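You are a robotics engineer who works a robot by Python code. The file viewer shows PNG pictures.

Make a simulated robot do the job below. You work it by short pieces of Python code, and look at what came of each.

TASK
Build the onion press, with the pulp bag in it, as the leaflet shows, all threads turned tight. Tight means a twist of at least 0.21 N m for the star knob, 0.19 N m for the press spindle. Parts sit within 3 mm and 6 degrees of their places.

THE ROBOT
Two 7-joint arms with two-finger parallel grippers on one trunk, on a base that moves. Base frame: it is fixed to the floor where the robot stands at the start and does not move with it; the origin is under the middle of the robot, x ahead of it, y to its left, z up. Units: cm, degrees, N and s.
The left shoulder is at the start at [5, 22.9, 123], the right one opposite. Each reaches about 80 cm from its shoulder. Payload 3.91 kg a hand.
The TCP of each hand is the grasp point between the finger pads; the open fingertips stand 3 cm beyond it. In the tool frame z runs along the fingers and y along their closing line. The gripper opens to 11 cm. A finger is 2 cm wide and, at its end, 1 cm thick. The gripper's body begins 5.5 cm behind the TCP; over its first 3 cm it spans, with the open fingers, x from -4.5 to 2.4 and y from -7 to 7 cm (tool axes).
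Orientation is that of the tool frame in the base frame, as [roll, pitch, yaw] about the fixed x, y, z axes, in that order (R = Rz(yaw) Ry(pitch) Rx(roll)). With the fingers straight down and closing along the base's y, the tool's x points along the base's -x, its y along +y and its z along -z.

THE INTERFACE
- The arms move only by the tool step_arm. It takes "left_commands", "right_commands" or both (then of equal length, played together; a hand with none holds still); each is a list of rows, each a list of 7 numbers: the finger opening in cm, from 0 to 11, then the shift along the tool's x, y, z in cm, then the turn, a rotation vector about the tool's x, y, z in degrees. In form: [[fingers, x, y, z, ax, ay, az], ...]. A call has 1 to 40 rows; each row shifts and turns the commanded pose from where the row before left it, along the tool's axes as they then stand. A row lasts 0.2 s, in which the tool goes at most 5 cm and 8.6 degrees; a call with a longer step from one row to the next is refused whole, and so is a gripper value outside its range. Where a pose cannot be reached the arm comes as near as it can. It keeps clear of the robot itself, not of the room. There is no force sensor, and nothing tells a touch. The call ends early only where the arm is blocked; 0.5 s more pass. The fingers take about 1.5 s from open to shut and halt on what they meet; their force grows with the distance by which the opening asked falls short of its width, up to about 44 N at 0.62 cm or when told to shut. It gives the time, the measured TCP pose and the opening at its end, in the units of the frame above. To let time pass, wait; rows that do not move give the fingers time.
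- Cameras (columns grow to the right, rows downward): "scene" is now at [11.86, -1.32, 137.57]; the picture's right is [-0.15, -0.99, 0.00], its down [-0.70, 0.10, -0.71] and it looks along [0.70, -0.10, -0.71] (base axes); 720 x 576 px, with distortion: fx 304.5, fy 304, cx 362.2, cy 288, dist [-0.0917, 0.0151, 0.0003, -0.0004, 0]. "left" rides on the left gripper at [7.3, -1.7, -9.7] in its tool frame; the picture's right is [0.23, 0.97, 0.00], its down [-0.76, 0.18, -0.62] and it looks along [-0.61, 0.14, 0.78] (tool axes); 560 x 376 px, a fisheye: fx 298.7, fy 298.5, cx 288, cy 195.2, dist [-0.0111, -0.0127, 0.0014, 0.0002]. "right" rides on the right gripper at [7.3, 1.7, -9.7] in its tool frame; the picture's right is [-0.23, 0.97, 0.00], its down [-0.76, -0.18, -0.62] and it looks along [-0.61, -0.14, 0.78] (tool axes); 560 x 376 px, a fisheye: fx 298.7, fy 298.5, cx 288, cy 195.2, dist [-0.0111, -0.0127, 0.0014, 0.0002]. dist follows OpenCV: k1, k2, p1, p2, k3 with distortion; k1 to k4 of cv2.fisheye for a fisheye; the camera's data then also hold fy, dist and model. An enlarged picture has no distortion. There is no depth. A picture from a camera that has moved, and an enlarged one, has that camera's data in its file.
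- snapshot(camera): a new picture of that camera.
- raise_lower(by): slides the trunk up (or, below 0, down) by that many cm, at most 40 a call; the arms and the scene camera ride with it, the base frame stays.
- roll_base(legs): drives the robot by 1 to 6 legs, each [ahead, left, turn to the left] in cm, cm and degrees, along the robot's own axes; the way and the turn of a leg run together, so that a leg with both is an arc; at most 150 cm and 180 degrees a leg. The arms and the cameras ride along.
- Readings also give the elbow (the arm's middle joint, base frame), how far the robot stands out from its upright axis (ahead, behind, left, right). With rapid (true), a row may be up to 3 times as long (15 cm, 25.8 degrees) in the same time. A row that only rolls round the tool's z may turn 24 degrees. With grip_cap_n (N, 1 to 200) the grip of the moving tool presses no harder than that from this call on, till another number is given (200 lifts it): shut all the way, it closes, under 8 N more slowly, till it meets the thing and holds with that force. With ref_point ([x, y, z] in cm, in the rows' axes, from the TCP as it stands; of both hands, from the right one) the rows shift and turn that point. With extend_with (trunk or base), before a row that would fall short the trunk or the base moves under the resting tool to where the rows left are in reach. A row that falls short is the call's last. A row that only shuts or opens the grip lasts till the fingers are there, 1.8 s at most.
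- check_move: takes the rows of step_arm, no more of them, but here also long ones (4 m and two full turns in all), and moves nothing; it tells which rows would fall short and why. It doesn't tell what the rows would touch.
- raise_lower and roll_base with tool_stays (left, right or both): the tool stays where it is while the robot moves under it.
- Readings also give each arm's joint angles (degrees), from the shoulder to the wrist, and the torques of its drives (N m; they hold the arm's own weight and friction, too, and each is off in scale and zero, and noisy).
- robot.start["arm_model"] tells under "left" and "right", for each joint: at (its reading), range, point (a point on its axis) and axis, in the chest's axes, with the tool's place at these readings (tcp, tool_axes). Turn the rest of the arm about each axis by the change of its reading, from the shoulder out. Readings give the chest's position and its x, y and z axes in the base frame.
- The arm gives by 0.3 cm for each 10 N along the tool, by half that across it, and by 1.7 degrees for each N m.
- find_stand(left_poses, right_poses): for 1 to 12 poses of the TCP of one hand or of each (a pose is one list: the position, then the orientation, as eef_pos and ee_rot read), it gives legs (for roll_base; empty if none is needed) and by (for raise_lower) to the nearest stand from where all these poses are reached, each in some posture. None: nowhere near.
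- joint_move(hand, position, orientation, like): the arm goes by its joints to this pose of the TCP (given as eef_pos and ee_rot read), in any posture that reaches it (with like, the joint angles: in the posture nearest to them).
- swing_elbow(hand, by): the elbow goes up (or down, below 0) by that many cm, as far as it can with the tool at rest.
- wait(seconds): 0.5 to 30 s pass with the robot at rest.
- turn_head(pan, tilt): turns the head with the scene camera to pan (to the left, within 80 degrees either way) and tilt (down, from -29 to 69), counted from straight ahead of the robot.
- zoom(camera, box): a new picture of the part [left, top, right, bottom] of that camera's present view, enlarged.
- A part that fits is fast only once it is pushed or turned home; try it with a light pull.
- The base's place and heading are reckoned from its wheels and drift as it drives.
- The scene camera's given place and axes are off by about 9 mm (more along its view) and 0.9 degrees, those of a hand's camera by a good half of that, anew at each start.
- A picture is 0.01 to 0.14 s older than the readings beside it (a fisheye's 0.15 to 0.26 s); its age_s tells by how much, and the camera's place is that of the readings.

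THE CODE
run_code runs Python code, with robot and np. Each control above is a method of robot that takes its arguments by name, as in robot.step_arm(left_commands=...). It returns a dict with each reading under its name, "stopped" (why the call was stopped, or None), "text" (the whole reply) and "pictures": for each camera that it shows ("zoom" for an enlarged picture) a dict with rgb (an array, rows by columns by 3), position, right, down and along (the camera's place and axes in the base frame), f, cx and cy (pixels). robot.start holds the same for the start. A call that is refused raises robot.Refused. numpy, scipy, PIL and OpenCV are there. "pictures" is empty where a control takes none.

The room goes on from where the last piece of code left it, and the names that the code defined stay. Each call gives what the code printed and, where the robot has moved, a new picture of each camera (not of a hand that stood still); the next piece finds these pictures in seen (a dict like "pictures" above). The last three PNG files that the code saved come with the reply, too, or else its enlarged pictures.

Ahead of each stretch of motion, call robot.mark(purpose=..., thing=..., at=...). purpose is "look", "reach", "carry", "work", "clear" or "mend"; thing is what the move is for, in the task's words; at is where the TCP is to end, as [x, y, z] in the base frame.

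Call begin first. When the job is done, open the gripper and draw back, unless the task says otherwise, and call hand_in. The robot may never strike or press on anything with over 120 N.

Request:
begin()

```text
The code runs in /workdir/runs/start0.
time: 0.0
left_eef_pos: [31.96, 14.86, 121.7]
left_ee_rot: [-179.9, 0.0, -179.9]
left_finger_gap: 10.98
left_joint angles: [108.6, 43.8, -73.4, 121.6, -62.0, 106.8, -95.9]
left_joint torques: [9.97, -0.53, 4.11, -2.38, 0.06, -0.04, -0.01]
left_elbow: [27.41, 43.0, 131.35]
right_eef_pos: [31.99, -14.72, 114.79]
right_ee_rot: [-180.0, 0.0, -180.0]
right_finger_gap: 11.01
right_joint angles: [-27.4, 146.7, 44.9, 128.4, -48.5, 63.5, -116.2]
right_joint torques: [7.83, 1.43, 4.16, -3.18, -0.01, -0.11, -0.05]
right_elbow: [18.35, -38.72, 146.03]
trunk travel left (down, up): [-45.0, 5.3]
robot x, y, heading: [-0.06, -0.04, 0.0]
stands out: [36.5, 29.5, 49.5, 45.9]
chest position: [0.01, -0.08, 122.94]
chest axes: [[1.0, 0.0, 0.0], [0.0, 1.0, 0.0], [0.0, 0.0, 1.0]]
head pan, tilt: [-8.4, 45.2]
at 0 s; pictures: scene, right, left
```

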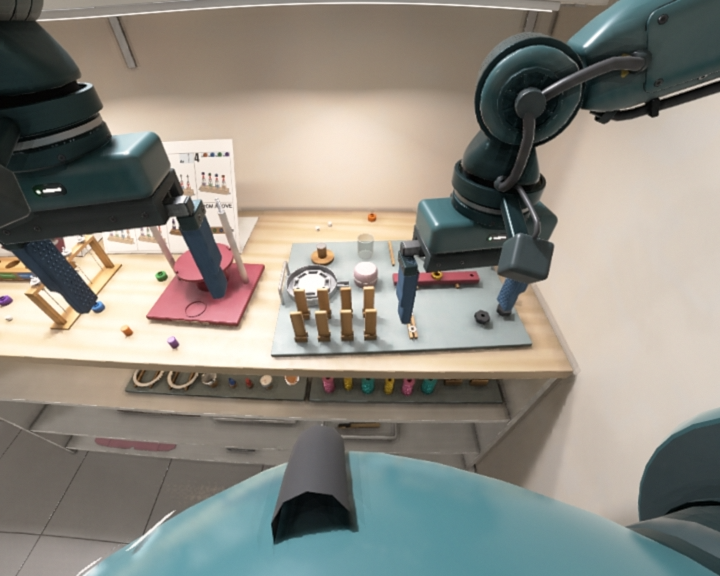

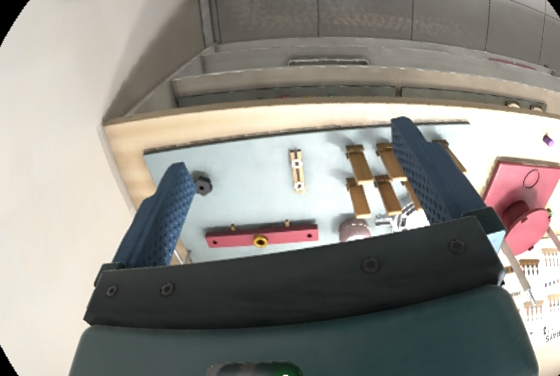

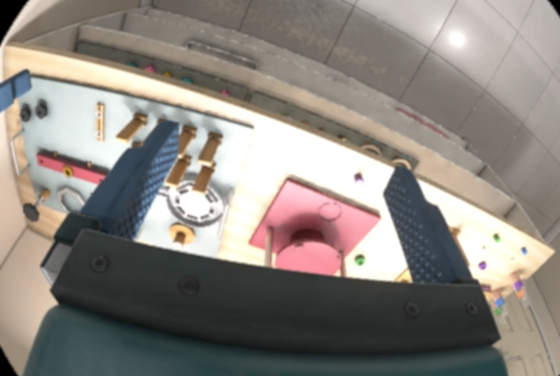

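```python
print(robot.start.keys())
print(robot.start['arm_model'])
for k,v in robot.start['pictures'].items(): print(k,{a:b for a,b in v.items() if a!='rgb'})
r=robot.zoom(camera='scene',box=[260,210,420,370])
r=robot.zoom(camera='scene',box=[380,220,550,370])
r=robot.zoom(camera='scene',box=[100,120,300,330])
```

```text
dict_keys(['stopped', 'text', 'time', 'left_eef_pos', 'left_ee_rot', 'left_finger_gap', 'left_joint angles', 'left_joint torques', 'left_elbow', 'right_eef_pos', 'right_ee_rot', 'right_finger_gap', 'right_joint angles', 'right_joint torques', 'right_elbow', 'trunk travel left (down, up)', 'robot x, y, heading', 'stands out', 'chest position', 'chest axes', 'head pan, tilt', 'pictures', 'arm_model'])
{'left': {'at': [108.62, 43.79, -73.43, 121.58, -61.99, 106.78, -95.94], 'range': [[-66.0, 170.0], [-23.0, 147.0], [-147.0, 147.0], [2.0, 144.0], [-164.0, 164.0], [-115.0, 115.0], [-172.0, 172.0]], 'point': [[5.0, 16.46, 0.0], [5.0, 22.9, 0.0], [11.36, 29.34, 2.14], [27.28, 42.97, 8.11], [29.97, 34.28, 11.79], [32.0, 14.87, 17.71], [32.0, 14.86, 12.21]], 'axis': [[0.0, -1.0, 0.0], [-0.3193, 0.0, 0.9476], [-0.6841, -0.692, -0.2305], [0.4931, -0.2059, -0.8453], [-0.0996, 0.9518, -0.2899], [0.9946, 0.1038, -0.0007], [0.0005, 0.0014, 1.0]], 'slides': [False, False, False, False, False, False, False], 'tcp': [31.99, 14.84, -1.29], 'tool_axes': [[-1.0, -0.0004, 0.0005], [-0.0004, 1.0, -0.0014], [-0.0005, -0.0014, -1.0]]}, 'right': {'at': [-27.41, 146.68, 44.89, 128.37, -48.46, 63.48, -116.19], 'range': [[-66.0, 170.0], [-23.0, 147.0], [-147.0, 147.0], [2.0, 144.0], [-164.0, 164.0], [-115.0, 115.0], [-172.0, 172.0]], 'point': [[5.0, -16.46, 0.0], [5.0, -22.9, 0.0], [8.58, -28.01, 6.9], [18.54, -38.75, 23.03], [23.93, -31.17, 19.93], [31.97, -14.78, 10.83], [31.97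, -14.78, 5.33]], 'axis': [[0.0, -1.0, 0.0], [-0.8878, 0.0, 0.4603], [0.3846, -0.5494, 0.7418], [-0.4474, 0.592, 0.6704], [0.3943, 0.8034, -0.4463], [-0.8975, 0.4409, 0.0008], [-0.0006, 0.0007, -1.0]], 'slides': [False, False, False, False, False, False, False], 'tcp': [31.96, -14.77, -8.17], 'tool_axes': [[-1.0, -0.0004, 0.0006], [-0.0004, 1.0, 0.0007], [-0.0006, 0.0007, -1.0]]}}
scene {'position': array([ 11.86,  -1.32, 137.57]), 'right': array([-0.1455, -0.9894,  0.    ]), 'down': array([-0.7014,  0.1032, -0.7052]), 'along': array([ 0.6977, -0.1026, -0.709 ]), 'f': 304.5, 'cx': 362.2, 'cy': 288.0, 'fy': 304.0, 'dist': array([-0.0917,  0.0151,  0.0003, -0.0004,  0.    ]), 'model': 'radial', 'age_s': 0.102}
right {'position': array([ 24.57, -12.95, 124.53]), 'right': array([2.274e-01, 9.738e-01, 5.000e-04]), 'down': array([ 0.7614, -0.1782,  0.6234]), 'along': array([ 0.6071, -0.1413, -0.782 ]), 'f': 298.7, 'cx': 288.0, 'cy': 195.2, 'fy': 298.5, 'dist': array([-0.0111, -0.0127,  0.0014,  0.0002]), 'model': 'fisheye', 'age_s': 0.205}
left {'position': array([ 24.68,  13.04, 131.41]), 'right': array([-2.273e-01,  9.739e-01, -5.000e-04]), 'down': array([0.762 , 0.1782, 0.6226]), 'along': array([ 0.6064,  0.1411, -0.7825]), 'f': 298.7, 'cx': 288.0, 'cy': 195.2, 'fy': 298.5, 'dist': array([-0.0111, -0.0127,  0.0014,  0.0002]), 'model': 'fisheye', 'age_s': 0.184}
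at 0 s; pictures: 002_zoom.png, 003_zoom.png, 004_zoom.png
```

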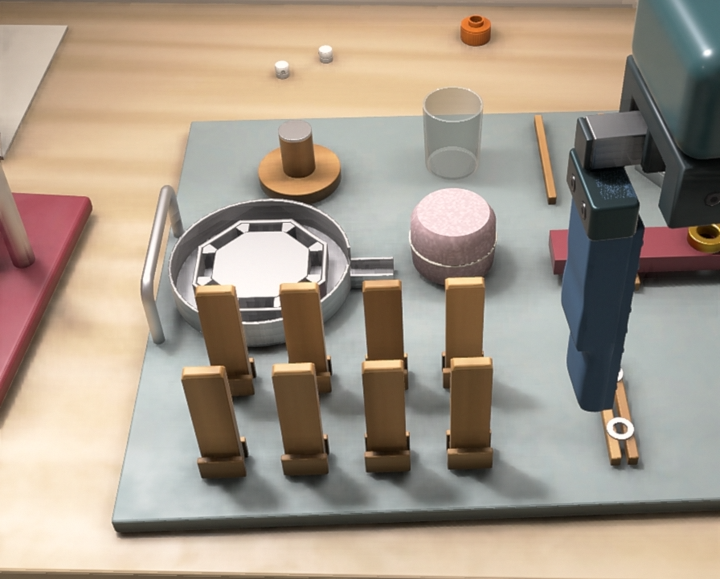

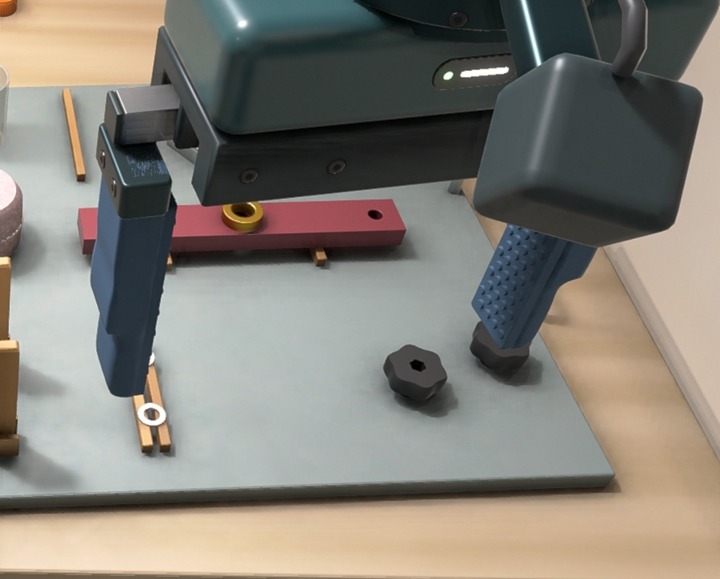

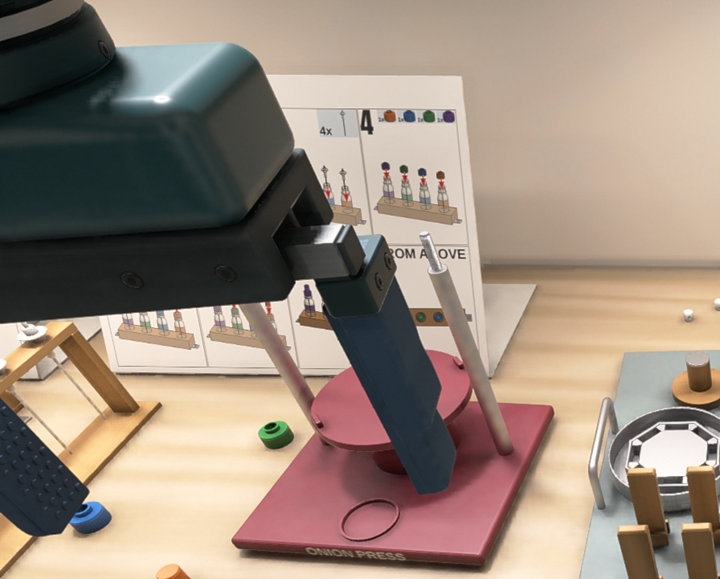

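```python
r=robot.zoom(camera='left',box=[0,40,260,260])
r=robot.zoom(camera='left',box=[230,130,560,370])
r=robot.zoom(camera='right',box=[140,110,480,280])
```

```text
at 0 s; pictures: 005_zoom.png, 006_zoom.png, 007_zoom.png
```

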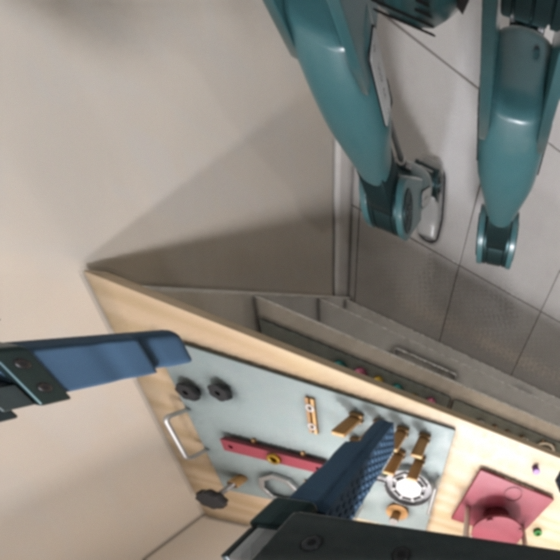

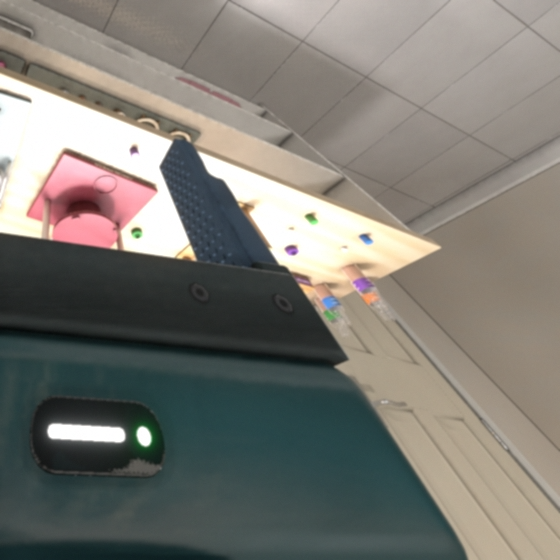

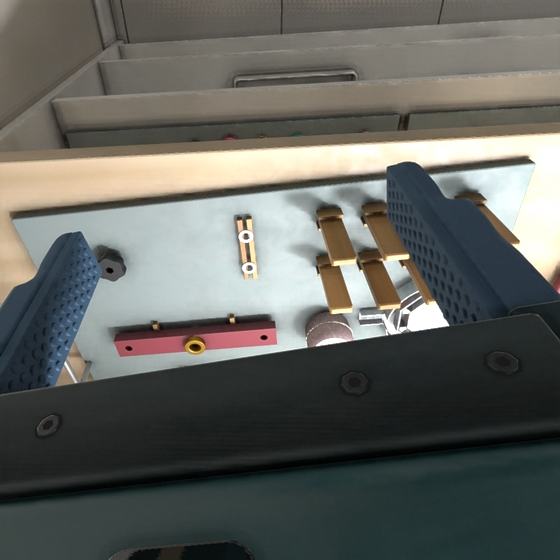

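```python
robot.mark(purpose='look',thing='leaflet',at=[31.96,14.86,121.7])
r=robot.turn_head(pan=35,tilt=35)
print(r['text'])
```

```text
time: 1.5
left_eef_pos: [31.96, 14.86, 121.7]
left_ee_rot: [-179.9, 0.0, -179.9]
left_finger_gap: 10.98
left_joint angles: [108.6, 43.8, -73.4, 121.6, -62.0, 106.8, -95.9]
left_joint torques: [9.99, -0.59, 4.08, -2.41, 0.07, -0.01, 0.0]
left_elbow: [27.41, 43.0, 131.35]
right_eef_pos: [31.99, -14.72, 114.79]
right_ee_rot: [-180.0, 0.0, -180.0]
right_finger_gap: 11.01
right_joint angles: [-27.4, 146.7, 44.9, 128.4, -48.5, 63.5, -116.2]
right_joint torques: [7.83, 1.56, 4.08, -3.23, 0.01, -0.11, -0.06]
right_elbow: [18.35, -38.72, 146.03]
trunk travel left (down, up): [-45.0, 5.3]
robot x, y, heading: [-0.06, -0.04, 0.0]
stands out: [36.5, 29.5, 49.5, 45.9]
chest position: [0.01, -0.08, 122.94]
chest axes: [[1.0, 0.0, 0.0], [0.0, 1.0, 0.0], [0.0, 0.0, 1.0]]
head pan, tilt: [35.0, 35.0]
at 2 s; pictures: scene
```

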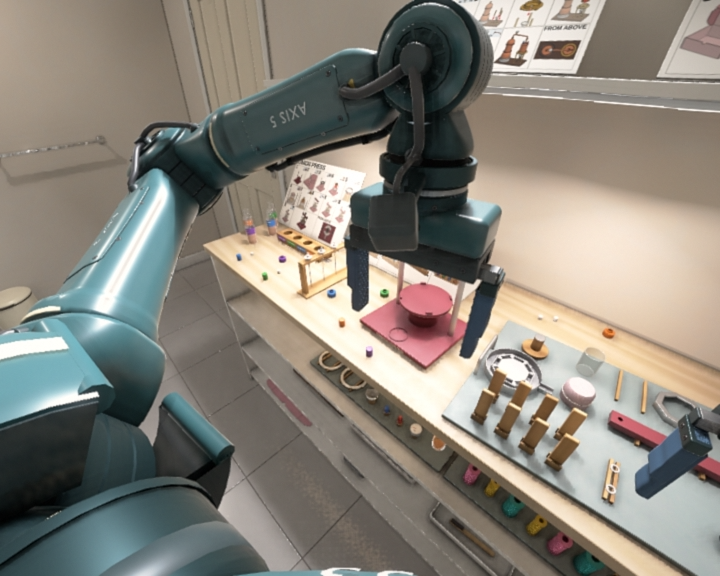

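```python
r=robot.zoom(camera='scene',box=[265,150,385,265])
r=robot.zoom(camera='scene',box=[470,0,720,110])
```

```text
at 2 s; pictures: 010_zoom.png, 011_zoom.png
```

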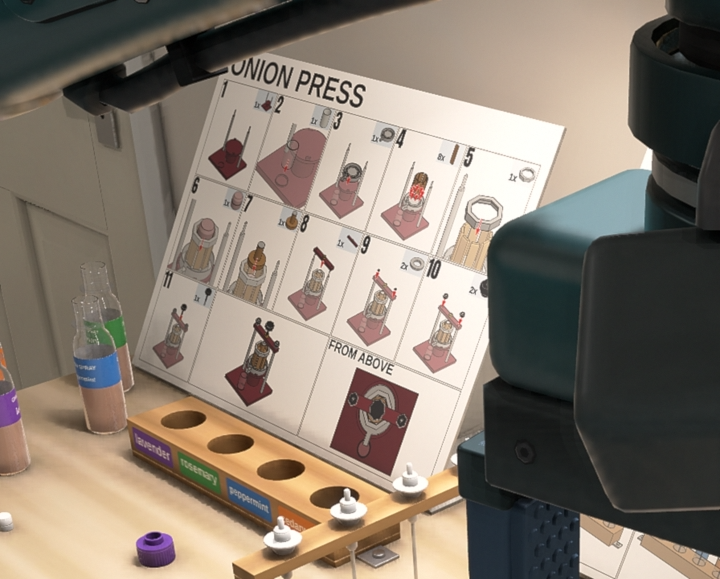

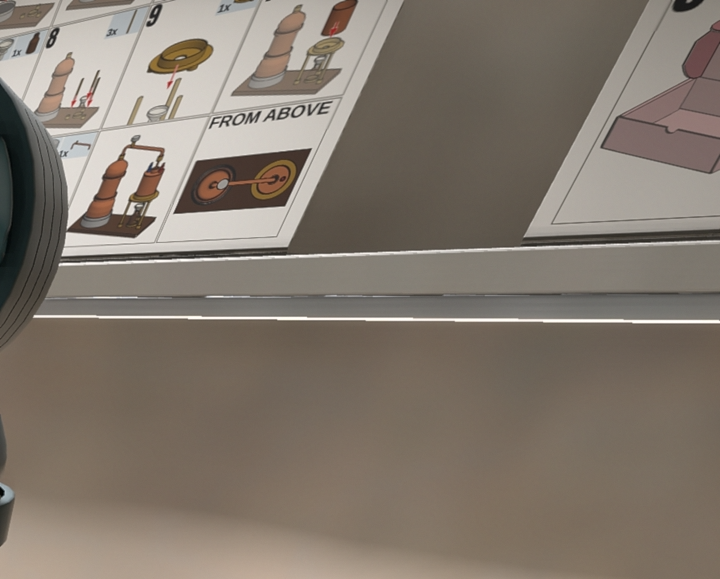

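```python
r=robot.zoom(camera='scene',box=[295,160,335,195])
r=robot.zoom(camera='scene',box=[320,165,365,210])
r=robot.zoom(camera='scene',box=[285,183,330,220])
```

```text
at 2 s; pictures: 012_zoom.png, 013_zoom.png, 014_zoom.png
```

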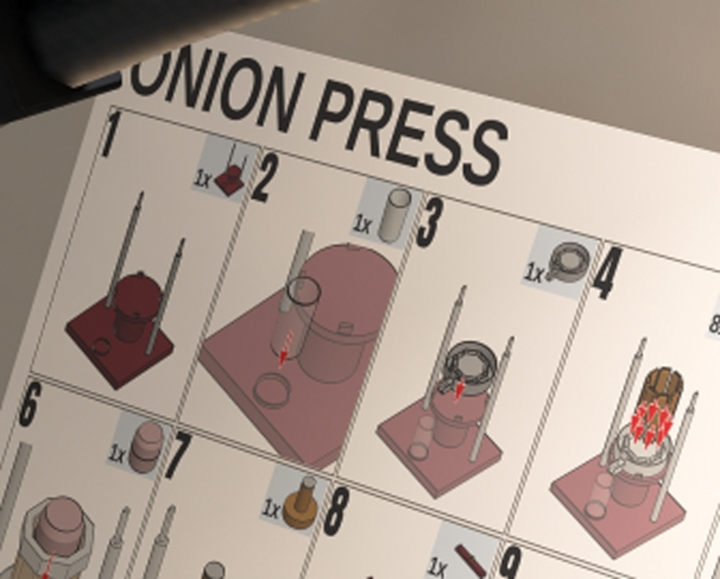

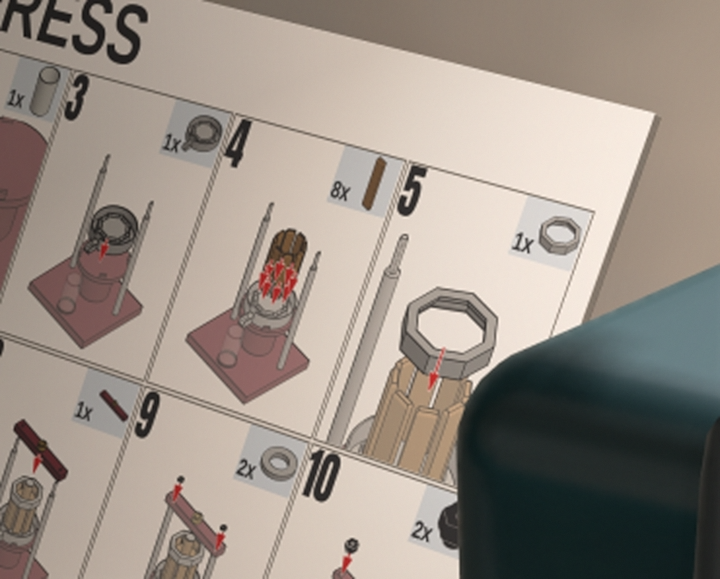

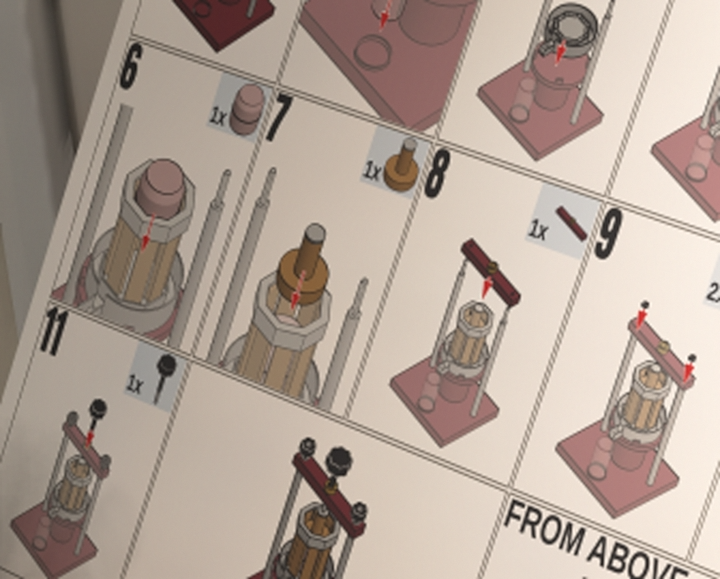

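```python
r=robot.zoom(camera='scene',box=[310,190,355,228])
r=robot.zoom(camera='scene',box=[278,203,322,238])
r=robot.zoom(camera='scene',box=[308,214,350,250])
```

```text
at 2 s; pictures: 015_zoom.png, 016_zoom.png, 017_zoom.png
```

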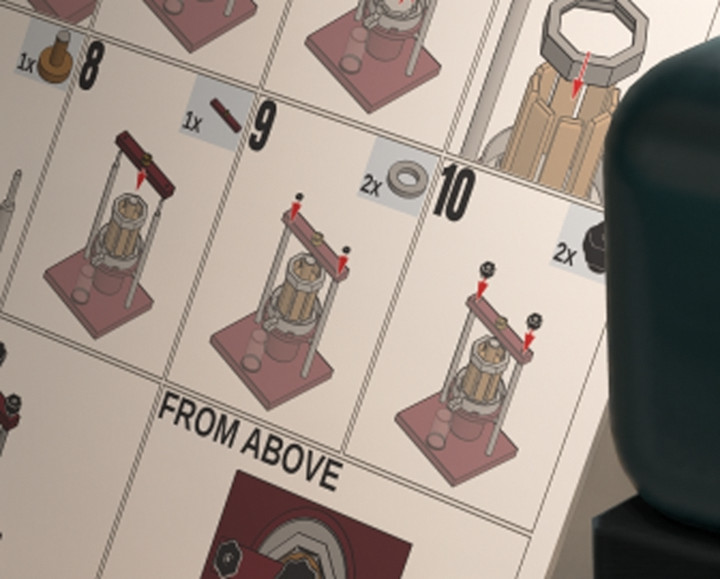

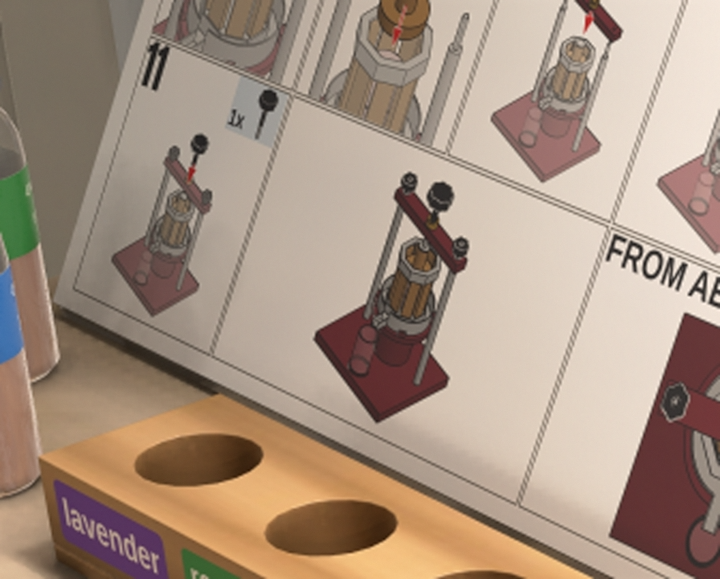

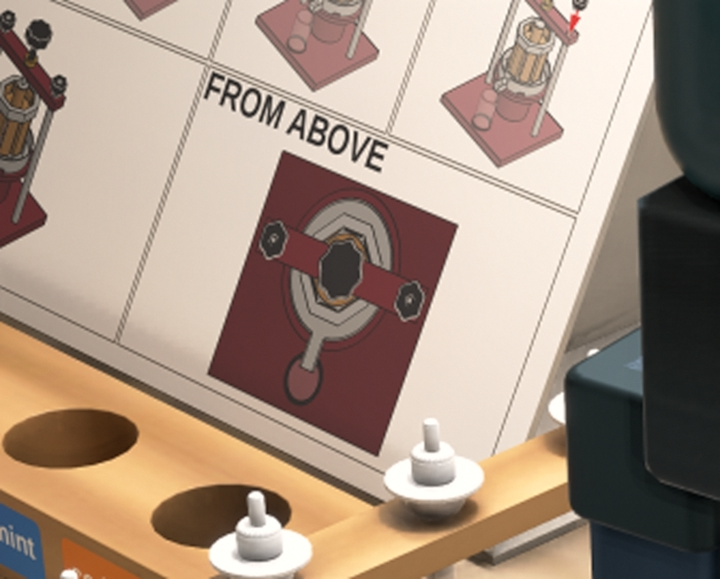

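```python
lib = r'''
import numpy as np, cv2, pickle, os
from scipy.spatial.transform import Rotation as Rot
from scipy.optimize import least_squares
from PIL import Image, ImageDraw
np.set_printoptions(precision=3,suppress=True,linewidth=160)
def rpy2R(rpy): return Rot.from_euler('xyz',rpy,degrees=True).as_matrix()
def R2rpy(R): return Rot.from_matrix(R).as_euler('xyz',degrees=True)
def rv(v): return Rot.from_rotvec(np.radians(np.asarray(v,float))).as_matrix()
def Rz(a): return rv([0,0,a])
def Ry(a): return rv([0,a,0])
def Rx(a): return rv([a,0,0])
def camR(p):
    M=np.array([p['right'],p['down'],p['along']],float).T
    U,S,Vt=np.linalg.svd(M); return U@Vt
def projc(p,Pc):
    Pc=np.atleast_2d(Pc); x=Pc[:,0]/Pc[:,2]; y=Pc[:,1]/Pc[:,2]
    m=p.get('model',None); d=p.get('dist',None)
    if m=='fisheye':
        r=np.hypot(Pc[:,0],Pc[:,1]); th=np.arctan2(r,Pc[:,2])
        td=th*(1+d[0]*th**2+d[1]*th**4+d[2]*th**6+d[3]*th**8)
        x=td*Pc[:,0]/np.maximum(r,1e-9); y=td*Pc[:,1]/np.maximum(r,1e-9)
    elif m=='radial':
        r2=x*x+y*y; k=1+d[0]*r2+d[1]*r2**2+d[4]*r2**3
        x,y=x*k+2*d[2]*x*y+d[3]*(r2+2*x*x), y*k+d[2]*(r2+2*y*y)+2*d[3]*x*y
    return np.stack([p['f']*x+p['cx'],p.get('fy',p['f'])*y+p['cy']],1)
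def rayc(p,uv):
    uv=np.atleast_2d(np.asarray(uv,float))
    x=(uv[:,0]-p['cx'])/p['f']; y=(uv[:,1]-p['cy'])/p.get('fy',p['f'])
    m=p.get('model',None); d=p.get('dist',None)
    if m=='fisheye':
        td=np.hypot(x,y); th=td.copy()
        for i in range(30): th=td/(1+d[0]*th**2+d[1]*th**4+d[2]*th**6+d[3]*th**8)
        s=np.sin(th)/np.maximum(td,1e-9)
        v=np.stack([x*s,y*s,np.cos(th)],1)
    else:
        if m=='radial':
            x0,y0=x.copy(),y.copy()
            for i in range(40):
                r2=x*x+y*y; k=1+d[0]*r2+d[1]*r2**2+d[4]*r2**3
                x=(x0-(2*d[2]*x*y+d[3]*(r2+2*x*x)))/k; y=(y0-(d[2]*(r2+2*y*y)+2*d[3]*x*y))/k
        v=np.stack([x,y,np.ones_like(x)],1)
    return v/np.linalg.norm(v,axis=1)[:,None]
'''
open('/workdir/lib1.py','w').write(lib)
exec(lib)
import glob
print(os.getcwd(), sorted(glob.glob('*')))
print(seen.keys())
for k,v in seen.items(): print(k,{a:b for a,b in v.items() if a!='rgb'})
im=Image.open(sorted(glob.glob('*zoom*.png'))[0]); print(im.size, im.info)
r=robot.zoom(camera='scene',box=[350,255,480,375])
print({a:b for a,b in r['pictures']['zoom'].items() if a!='rgb'}); print(r.keys())
r=robot.zoom(camera='scene',box=[470,320,620,440])
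r=robot.zoom(camera='scene',box=[580,350,720,520])
```

```text
/workdir/runs/start0 ['now.json', 'pics', 'printed.txt']
dict_keys(['scene', 'right', 'left'])
scene {'position': array([ 11.  ,   5.66, 139.25]), 'right': array([ 0.574, -0.819,  0.   ]), 'down': array([-0.469, -0.329, -0.82 ]), 'along': array([ 0.671,  0.471, -0.573]), 'f': 304.5, 'cx': 362.2, 'cy': 288.0, 'fy': 304.0, 'dist': array([-0.092,  0.015,  0.   , -0.   ,  0.   ]), 'model': 'radial', 'age_s': 0.109}
right {'position': array([ 24.57, -12.95, 124.53]), 'right': array([0.227, 0.974, 0.001]), 'down': array([ 0.761, -0.178,  0.623]), 'along': array([ 0.607, -0.141, -0.782]), 'f': 298.7, 'cx': 288.0, 'cy': 195.2, 'fy': 298.5, 'dist': array([-0.011, -0.013,  0.001,  0.   ]), 'model': 'fisheye', 'age_s': 0.212}
left {'position': array([ 24.68,  13.04, 131.42]), 'right': array([-0.227,  0.974, -0.001]), 'down': array([0.762, 0.178, 0.623]), 'along': array([ 0.606,  0.141, -0.782]), 'f': 298.7, 'cx': 288.0, 'cy': 195.2, 'fy': 298.5, 'dist': array([-0.011, -0.013,  0.001,  0.   ]), 'model': 'fisheye', 'age_s': 0.191}
Traceback (most recent call last):
  File "code7", line 52, in <module>
    im=Image.open(sorted(glob.glob('*zoom*.png'))[0]); print(im.size, im.info)
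                  ~~~~~~~~~~~~~~~~~~~~~~~~~~~~~~~^^^
IndexError: list index out of range
at 2 s; pictures: none, as the robot has not moved
```

```python
print(sorted(glob.glob('pics/*')))
im=Image.open(sorted(glob.glob('pics/*zoom*.png'))[0]); print(im.size, im.info)
r=robot.zoom(camera='scene',box=[350,255,480,375])
print({a:b for a,b in r['pictures']['zoom'].items() if a!='rgb'}); print(r.keys())
r=robot.zoom(camera='scene',box=[470,320,620,440])
r=robot.zoom(camera='scene',box=[580,350,720,520])
```

```text
['pics/000_left.json', 'pics/000_left.png', 'pics/000_right.json', 'pics/000_right.png', 'pics/000_scene.json', 'pics/000_scene.png', 'pics/001_left.json', 'pics/001_left.png', 'pics/001_right.json', 'pics/001_right.png', 'pics/001_scene.json', 'pics/001_scene.png', 'pics/002_zoom.json', 'pics/002_zoom.png', 'pics/003_zoom.json', 'pics/003_zoom.png', 'pics/004_zoom.json', 'pics/004_zoom.png', 'pics/005_zoom.json', 'pics/005_zoom.png', 'pics/006_zoom.json', 'pics/006_zoom.png', 'pics/007_zoom.json', 'pics/007_zoom.png', 'pics/009_left.json', 'pics/009_left.png', 'pics/009_right.json', 'pics/009_right.png', 'pics/009_scene.json', 'pics/009_scene.png', 'pics/010_zoom.json', 'pics/010_zoom.png', 'pics/011_zoom.json', 'pics/011_zoom.png', 'pics/012_zoom.json', 'pics/012_zoom.png', 'pics/013_zoom.json', 'pics/013_zoom.png', 'pics/014_zoom.json', 'pics/014_zoom.png', 'pics/015_zoom.json', 'pics/015_zoom.png', 'pics/016_zoom.json', 'pics/016_zoom.png', 'pics/017_zoom.json', 'pics/017_zoom.png']
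(720, 579) {}
{'position': array([ 11.  ,   5.66, 139.25]), 'right': array([ 0.574, -0.819,  0.   ]), 'down': array([-0.469, -0.329, -0.82 ]), 'along': array([ 0.671,  0.471, -0.573]), 'f': 1436.1, 'cx': 104.8, 'cy': 158.4, 'age_s': 0.109}
dict_keys(['stopped', 'text', '4.72 times; it has an f, cx and cy of its own', 'pictures'])
at 2 s; pictures: 018_zoom.png, 019_zoom.png, 020_zoom.png
```

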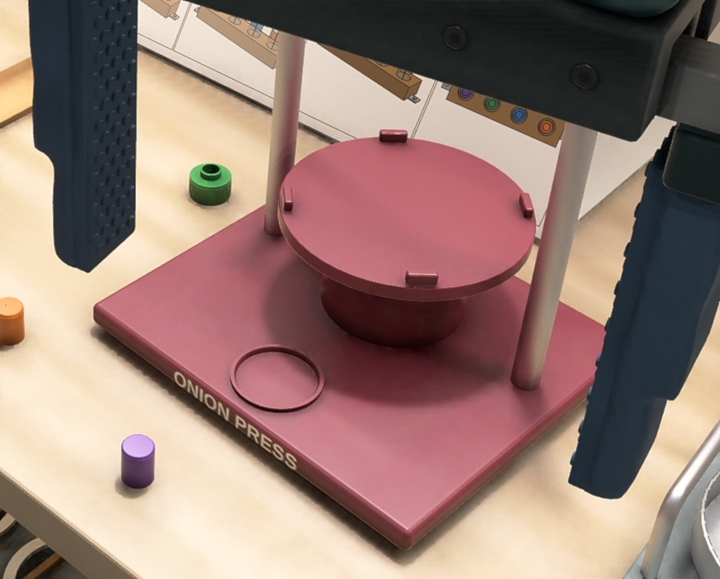

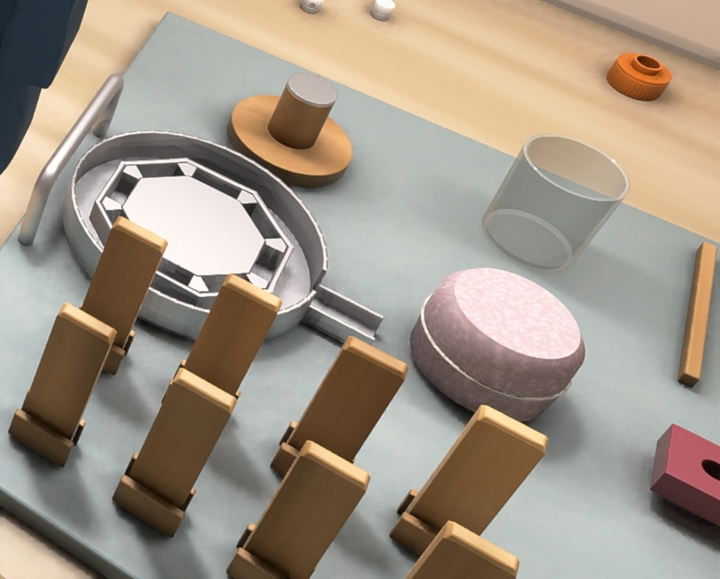

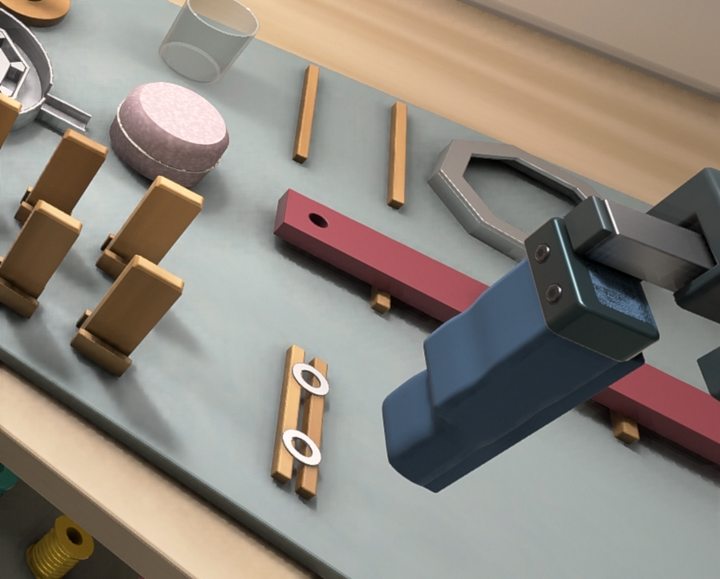

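```python
import json
for n in ['000_scene','002_zoom','005_zoom','007_zoom','018_zoom','009_scene','000_left']:
    print(n,open(f'pics/{n}.json').read())
print(open('now.json').read()[:1500])
r=robot.zoom(camera='left',box=[10,140,110,240])
r=robot.zoom(camera='left',box=[240,160,400,290])
r=robot.zoom(camera='scene',box=[640,375,720,440])
```

```text
000_scene {"position": [11.86, -1.32, 137.57], "right": [-0.1455, -0.9894, 0.0], "down": [-0.7014, 0.1032, -0.7052], "along": [0.6977, -0.1026, -0.709], "f": 304.5, "cx": 362.2, "cy": 288.0, "fy": 304.0, "dist": [-0.0917, 0.0151, 0.0003, -0.0004, 0], "model": "radial", "age_s": 0.102}
002_zoom {"position": [11.86, -1.32, 137.57], "right": [-0.1455, -0.9894, 0.0], "down": [-0.7014, 0.1032, -0.7052], "along": [0.6977, -0.1026, -0.709], "f": 1081.0, "cx": 440.7, "cy": 282.0, "age_s": 0.102}
005_zoom {"position": [24.68, 13.04, 131.41], "right": [-0.2273, 0.9739, -0.0005], "down": [0.762, 0.1782, 0.6226], "along": [0.6064, 0.1411, -0.7825], "f": 224.4, "cx": 481.1, "cy": 481.1, "age_s": 0.184}
007_zoom {"position": [24.57, -12.95, 124.53], "right": [0.2274, 0.9738, 0.0005], "down": [0.7614, -0.1782, 0.6234], "along": [0.6071, -0.1413, -0.782], "f": 416.2, "cx": 233.3, "cy": 280.1, "age_s": 0.205}
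018_zoom {"position": [11.0, 5.66, 139.25], "right": [0.5743, -0.8187, 0.0], "down": [-0.469, -0.329, -0.8196], "along": [0.671, 0.4707, -0.5729], "f": 1436.1, "cx": 104.8, "cy": 158.4, "age_s": 0.109}
009_scene {"position": [11.0, 5.66, 139.25], "right": [0.5743, -0.8187, 0.0], "down": [-0.469, -0.329, -0.8196], "along": [0.671, 0.4707, -0.5729], "f": 304.5, "cx": 362.2, "cy": 288.0, "fy": 304.0, "dist": [-0.0917, 0.0151, 0.0003, -0.0004, 0], "model": "radial", "age_s": 0.109}
000_left {"position": [24.68, 13.04, 131.41], "right": [-0.2273, 0.9739, -0.0005], "down": [0.762, 0.1782, 0.6226], "along": [0.6064, 0.1411, -0.7825], "f": 298.7, "cx": 288.0, "cy": 195.2, "fy": 298.5, "dist": [-0.0111, -0.0127, 0.0014, 0.0002], "model": "fisheye", "age_s": 0.184}
{"scene": "pics/009_scene", "right": "pics/009_right", "left": "pics/009_left"}
at 2 s; pictures: 021_zoom.png, 022_zoom.png, 023_zoom.png
```

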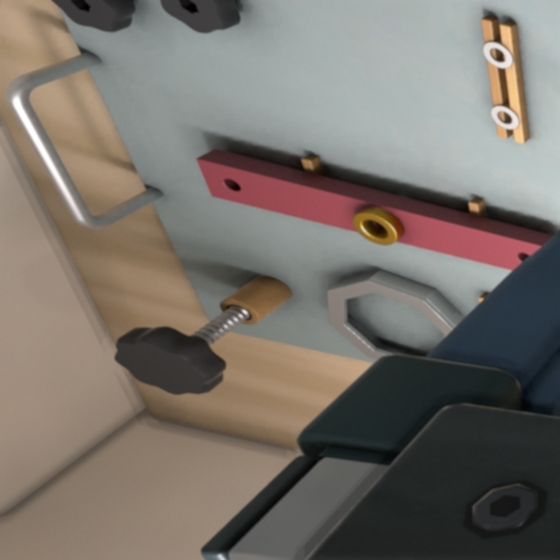

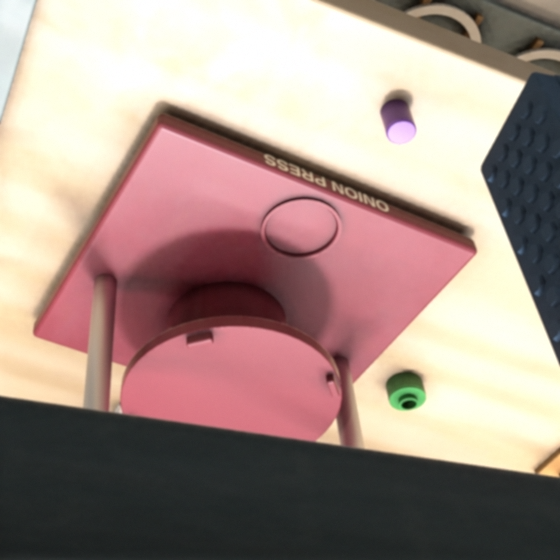

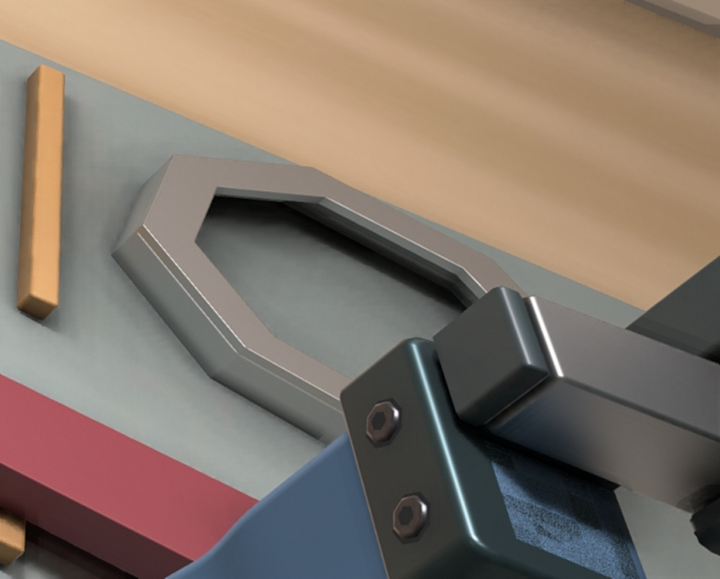

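```python
lib2=r'''
import json,glob
PD='/workdir/runs/start0/pics/'
_P={}
def pic(n):
    if isinstance(n,int):
        n=os.path.basename(glob.glob(PD+'%03d_zoom.json'%n)[0])[:-5]
    if n not in _P:
        d=json.load(open(PD+n+'.json'))
        for k in ['position','right','down','along']: d[k]=np.array(d[k],float)
        d['name']=n
        _P[n]=d
    return _P[n]
def img(n): return np.array(Image.open(PD+pic(n)['name']+'.png').convert('RGB'))
CAMOF={}   # zoom name -> camera
CAL={'scene':np.zeros(6),'left':np.zeros(6),'right':np.zeros(6)}
def camname(n):
    p=pic(n); s=p['name'].split('_')[1]
    if s!='zoom': return s
    if p['name'] in CAMOF: return CAMOF[p['name']]
    if abs(p['right'][2])<1e-3 and Image.open(PD+p['name']+'.png').size[0]==720: c='scene'
    else:
        c=None
        k=int(p['name'][:3])
        best=1e9
        for f in glob.glob(PD+'*_left.json')+glob.glob(PD+'*_right.json'):
            q=pic(os.path.basename(f)[:-5]); dd=np.linalg.norm(q['position']-p['position'])
            if dd<best: best=dd; c=q['name'].split('_')[1]
    CAMOF[p['name']]=c; return c
def pose(n,cal=None):
    p=pic(n); c=(cal or CAL)[camname(n)]; R=camR(p)
    return p['position']+R@c[:3], R@rv(c[3:])
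def proj(n,P,cal=None):
    t,R=pose(n,cal); return projc(pic(n),(np.atleast_2d(P)-t)@R)
def ray(n,uv,cal=None):
    t,R=pose(n,cal); return t,rayc(pic(n),uv)@R.T
def onz(n,uv,z):
    t,d=ray(n,uv); P=t+d*((z-t[2])/d[:,2])[:,None]
    return P[0] if len(P)==1 else P
def tri(obs,verbose=True):
    A=np.zeros((3,3)); b=np.zeros(3); L=[]
    for n,uv in obs:
        t,d=ray(n,uv); d=d[0]; M=np.eye(3)-np.outer(d,d); A+=M; b+=M@t; L.append((t,M))
    P=np.linalg.solve(A,b)
    if verbose: print(P,'miss',[round(float(np.linalg.norm(M@(P-t))),2) for t,M in L])
    return P
'''
open('/workdir/lib2.py','w').write(lib2); exec(lib2)
print([ (i,camname(i)) for i in [2,5,7,18,21,22]])
tri([(18,(408,532)),(22,(163,115)),(4,(484,555))])
tri([(18,(95,308)),(22,(475,247)),(4,(233,540))])
tri([(18,(278,376)),(22,(301,227)),(4,(370,519))])
tri([(18,(138,446)),(22,(400,132))])
print('washers')
tri([(20,(302,447)),(21,(497,55)),(3,(151,414)),(7,(245,237))])
tri([(20,(310,379)),(21,(505,117)),(7,(250,268))])
print('beam')
tri([(20,(318,220)),(7,(264,337)),(21,(524,257))])
tri([(3,(375,214)),(7,(128,348)),(21,(232,185))])
tri([(3,(242,212)),(7,(195,346)),(21,(376,227))])
```

```text
[(2, 'scene'), (5, 'left'), (7, 'right'), (18, 'scene'), (21, 'left'), (22, 'left')]
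[57.42  20.424 84.246] miss [0.36, 0.39, 0.23]
[63.24  43.332 83.53 ] miss [0.27, 0.25, 0.1]
[63.841 31.36  83.938] miss [0.27, 0.12, 0.24]
[54.966 34.583 84.316] miss [0.16, 0.16]
washers
[ 48.934 -17.333  86.326] miss [0.25, 0.1, 0.18, 0.21]
[ 53.011 -17.598  86.639] miss [0.19, 0.09, 0.25]
beam
[ 63.557 -17.968  87.642] miss [0.23, 0.31, 0.08]
[ 62.052 -36.104  87.021] miss [0.05, 0.25, 0.2]
[ 62.701 -26.978  87.93 ] miss [0.07, 0.21, 0.23]
at 2 s; pictures: none, as the robot has not moved
```

```python
zt=82.3
s0='000_scene'; s1='009_scene'
print('front edge',onz(s0,[(0,355),(270,368),(574,374)],zt))
print('front edge s1',onz(s1,[(203,245),(445,440),(620,565)],zt))
print('back edge',onz(s0,[(245,209),(410,212)],zt), onz(s1,[(505,285),(719,357)],zt))
print('right edge',onz(s0,[(574,374),(545,310)],zt))
print('tray',onz(s0,[(271,353),(532,343),(292,243)],zt+1.2))
for n,uv in [(s0,[(134,68),(118,20),(527,30),(100,8),(360,3),(555,9)]),(s1,[(492,77),(600,82),(719,88),(492,96),(719,112)])]:
    t,d=ray(n,uv); print(t,d)
r=robot.zoom(camera='right',box=[150,0,560,130])
r=robot.zoom(camera='left',box=[0,0,300,150])
r=robot.zoom(camera='scene',box=[440,0,720,200])
```

```text
front edge [[ 56.779  77.154  82.3  ]
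 [ 46.058  12.775  82.3  ]
 [ 34.81  -49.298  82.3  ]]
front edge s1 [[ 65.075 125.923  82.3  ]
 [ 44.786   9.761  82.3  ]
 [ 40.544 -20.836  82.3  ]]
back edge [[111.475  26.038  82.3  ]
 [100.459 -31.     82.3  ]] [[106.908  13.925  82.3  ]
 [106.542 -45.408  82.3  ]]
right edge [[ 34.81  -49.298  82.3  ]
 [ 52.113 -52.831  82.3  ]]
tray [[ 48.889  12.462  83.5  ]
 [ 42.914 -43.342  83.5  ]
 [ 86.719   8.676  83.5  ]]
[ 11.86  -1.32 137.57] [[ 0.905  0.415 -0.095]
 [ 0.911  0.412 -0.003]
 [ 0.848 -0.528 -0.034]
 [ 0.901  0.434  0.019]
 [ 0.99  -0.14   0.007]
 [ 0.822 -0.569  0.01 ]]
[ 11.     5.66 139.25] [[ 0.966  0.258  0.025]
 [ 1.     0.007  0.027]
 [ 0.977 -0.21   0.028]
 [ 0.968  0.25  -0.02 ]
 [ 0.973 -0.23  -0.014]]
at 2 s; pictures: 024_zoom.png, 025_zoom.png, 026_zoom.png
```

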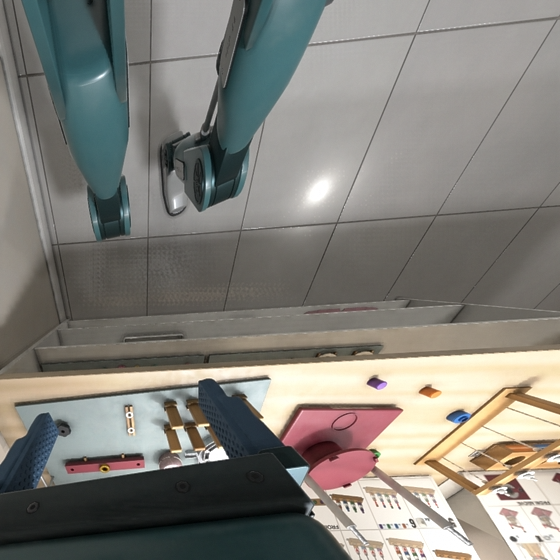

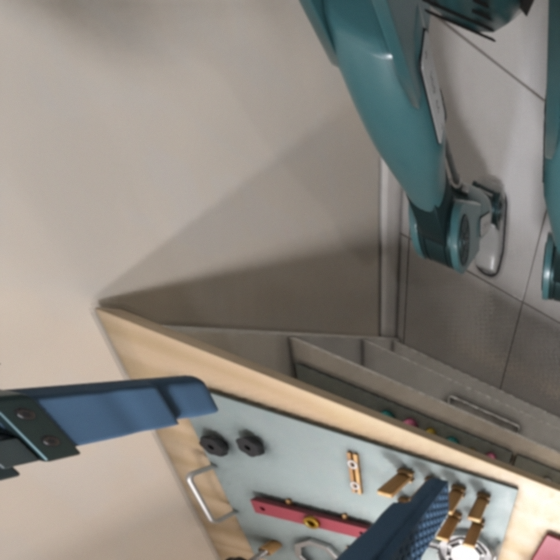

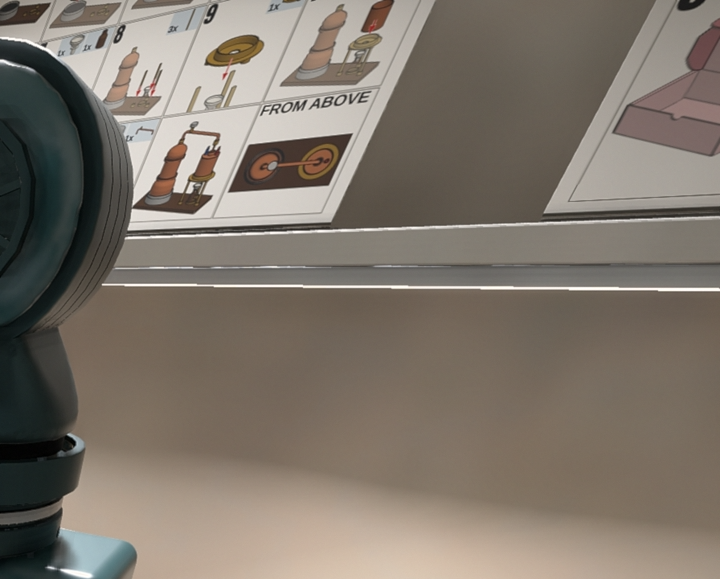

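```python
def T(name,obs): print(name,end=' '); return tri(obs)
T('follower top',[(2,(295,130)),(19,(311,90)),(5,(396,516))])
T('bag top',[(2,(453,213)),(19,(516,317))])
T('glass top',[(2,(453,104)),(19,(576,168))])
T('pan ctr',[(2,(262,259)),(19,(192,227)),(5,(410,488))])
T('stave FL',[(2,(205,371)),(19,(90,322)),(5,(420,453))])
T('stave BR',[(2,(465,282)),(19,(514,428)),(7,(340,310))])
T('stave FR',[(2,(472,361)),(20,(157,272)),(7,(343,261))])
T('knob1',[(3,(416,366)),(7,(110,268)),(5,(221,391))])
T('post R top',[(4,(425,235)),(24,(358,542))])
T('post R foot',[(4,(505,448)),(18,(526,382)),(22,(105,281))])
T('post L foot',[(18,(277,231)),(22,(340,362))])
print('spindle foot',onz(21,(277,291),84.6),'hoop',onz(21,(393,320),86),onz(23,(335,285),86), 'knob2',onz(5,(188,390),86.5))
print('platform',onz(18,(407,213),91),onz(4,(392,398),91),onz(22,(232,386),91))
T('plat tab',[(18,(422,276)),(22,(200,339))])
T('plat tab',[(18,(288,197)),(22,(330,380)),(4,(321,421))])
r=robot.zoom(camera='right',box=[470,190,560,320])
r=robot.zoom(camera='left',box=[140,160,240,260])
```

```text
follower top [76.186  0.166 89.078] miss [0.39, 0.59, 0.96]
bag top [ 66.071 -10.128  89.156] miss [0.13, 0.13]
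glass top [ 77.725 -11.937  89.655] miss [0.16, 0.16]
pan ctr [67.468  3.121 85.037] miss [0.11, 0.06, 0.12]
stave FL [51.29   5.998 92.406] miss [0.19, 0.48, 0.64]
stave BR [54.946 -8.968 93.699] miss [0.12, 0.27, 0.18]
stave FR [48.804 -8.276 93.855] miss [0.16, 0.3, 0.24]
knob1 [ 49.377 -33.296  86.492] miss [0.38, 0.2, 0.18]
post R top [ 71.417  20.039 107.508] miss [0.08, 0.08]
post R foot [70.711 19.763 84.739] miss [0.14, 0.14, 0.14]
post L foot [85.838 43.123 74.956] miss [0.24, 0.24]
spindle foot [ 74.314 -39.829  84.6  ] hoop [ 73.996 -30.549  86.   ] [ 75.483 -29.896  86.   ] knob2 [ 50.461 -39.187  86.5  ]
platform [72.825 28.497 91.   ] [72.162 28.713 91.   ] [72.199 28.723 91.   ]
plat tab [69.225 25.83  90.167] miss [0.01, 0.01]
plat tab [71.093 35.119 90.157] miss [0.18, 0.03, 0.21]
at 2 s; pictures: 027_zoom.png, 028_zoom.png
```

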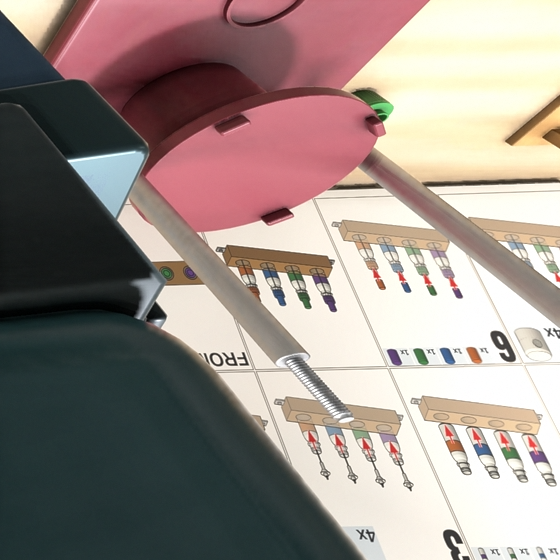

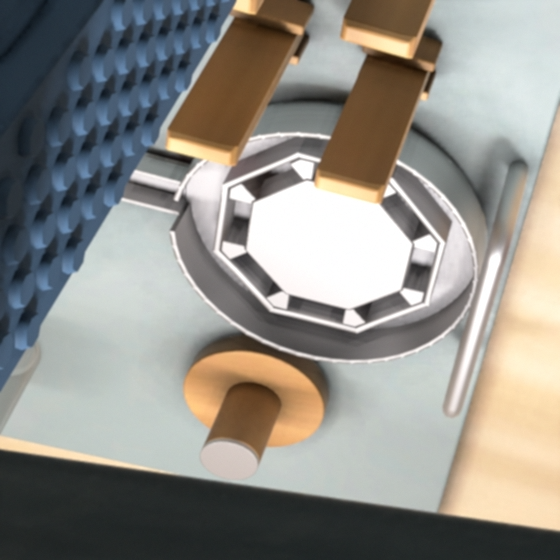

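```python
T('R knee',[(24,(110,208)),(25,(440,232))])
T('L knee',[(24,(222,176)),(5,(497,238))])
print('toes',onz(24,(175,214),2),onz(25,(489,275),2))
lib3=r'''
AM=robot.start['arm_model']
def fk(hand,q,full=False):
    m=AM[hand]; R=np.eye(3); t=np.zeros(3); pts=[];axs=[]
    for i in range(7):
        a=np.array(m['axis'][i]); a=a/np.linalg.norm(a); p=np.array(m['point'][i])
        pts.append(R@p+t); axs.append(R@a)
        Ri=rv(a*(q[i]-m['at'][i])); t=R@(p-Ri@p)+t; R=R@Ri
    P=R@np.array(m['tcp'])+t; Rt=R@np.array(m['tool_axes']).T
    return (P,Rt,np.array(pts),np.array(axs)) if full else (P,Rt)
def ik(hand,P,R,q0,margin=3,iters=60):
    q=np.array(q0,float); rg=np.array(AM[hand]['range'])
    for it in range(iters):
        p,Rt,pts,axs=fk(hand,q,True)
        e=np.r_[P-p,20*Rot.from_matrix(R@Rt.T).as_rotvec()]
        if np.linalg.norm(e)<0.01: break
        J=np.vstack([np.cross(axs,p-pts).T,20*axs.T])
        free=np.ones(7,bool)
        for k in range(3):
            Jf=J*free
            dq=np.degrees(Jf.T@np.linalg.solve(Jf@Jf.T+1.0*np.eye(6),e))
            bad=((q+dq<rg[:,0]+margin)&(q<=rg[:,0]+margin+1e-6))|((q+dq>rg[:,1]-margin)&(q>=rg[:,1]-margin-1e-6))
            if not (bad&free).any(): break
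            free&=~bad
        dq*=min(1,15/max(np.abs(dq).max(),1e-9))
        q=np.clip(q+dq,rg[:,0]+margin,rg[:,1]-margin)
    return q,np.linalg.norm(e)
def down(yaw):   # fingers down; yaw 0 = the start orientation (tool x along -x, camera on the robot's side)
    return Rz(yaw)@np.diag([-1.,1,-1])
'''
open('/workdir/lib3.py','w').write(lib3); exec(lib3)
for h in ['left','right']:
    p,R,pts,axs=fk(h,AM[h]['at'],True); print(h,np.linalg.norm(pts[3]-pts[1]),np.linalg.norm(pts[5]-pts[3]))
    q=np.array(AM[h]['at'])
    for e in [2,20,40,60,90,120,144]:
        q[3]=e; p,R,pts,axs=fk(h,q,True); print(e,np.linalg.norm(pts[5]-pts[1]))
d=[180,0,170]
print(robot.find_stand(left_poses=[[77.7,-11.9,90]+d,[73.3,29.2,104]+d,[49,-8,94]+d,[64,31,91]+d],right_poses=[[74.5,-30,88]+d,[74,-40,97]+d,[73.3,29.2,120]+d,[75.4,38,111]+d,[50,-39,88]+d])['text'])
print(robot.find_stand(left_poses=[[77.7,-11.9,90]+d,[73.3,29.2,104]+d,[49,-8,94]+d,[64,31,91]+d],right_poses=[[74.5,-30,88]+d,[74,-40,97]+d,[50,-39,88]+d])['text'])
```

```text
R knee [ 11.5   -13.185  48.447] miss [0.38, 0.38]
L knee [11.744 14.014 48.414] miss [0.45, 0.45]
toes [10.593 12.237  2.   ] [ 10.846 -11.359   2.   ]
left 31.064053180484997 30.06739762600016
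2 61.06082911722101
20 60.768748297249296
40 58.69130501961846
60 54.8311198251326
90 45.969059106996596
120 33.97708778894547
144 22.676270496778717
right 31.063402904382514 30.062697816396984
2 61.05553836426261
20 60.76331023406337
40 58.685864336376035
60 54.82584647791734
90 45.964345587946184
120 33.97327851558903
144 22.67341619198727
legs: None
by: None
legs: None
by: None
at 2 s; pictures: scene
```

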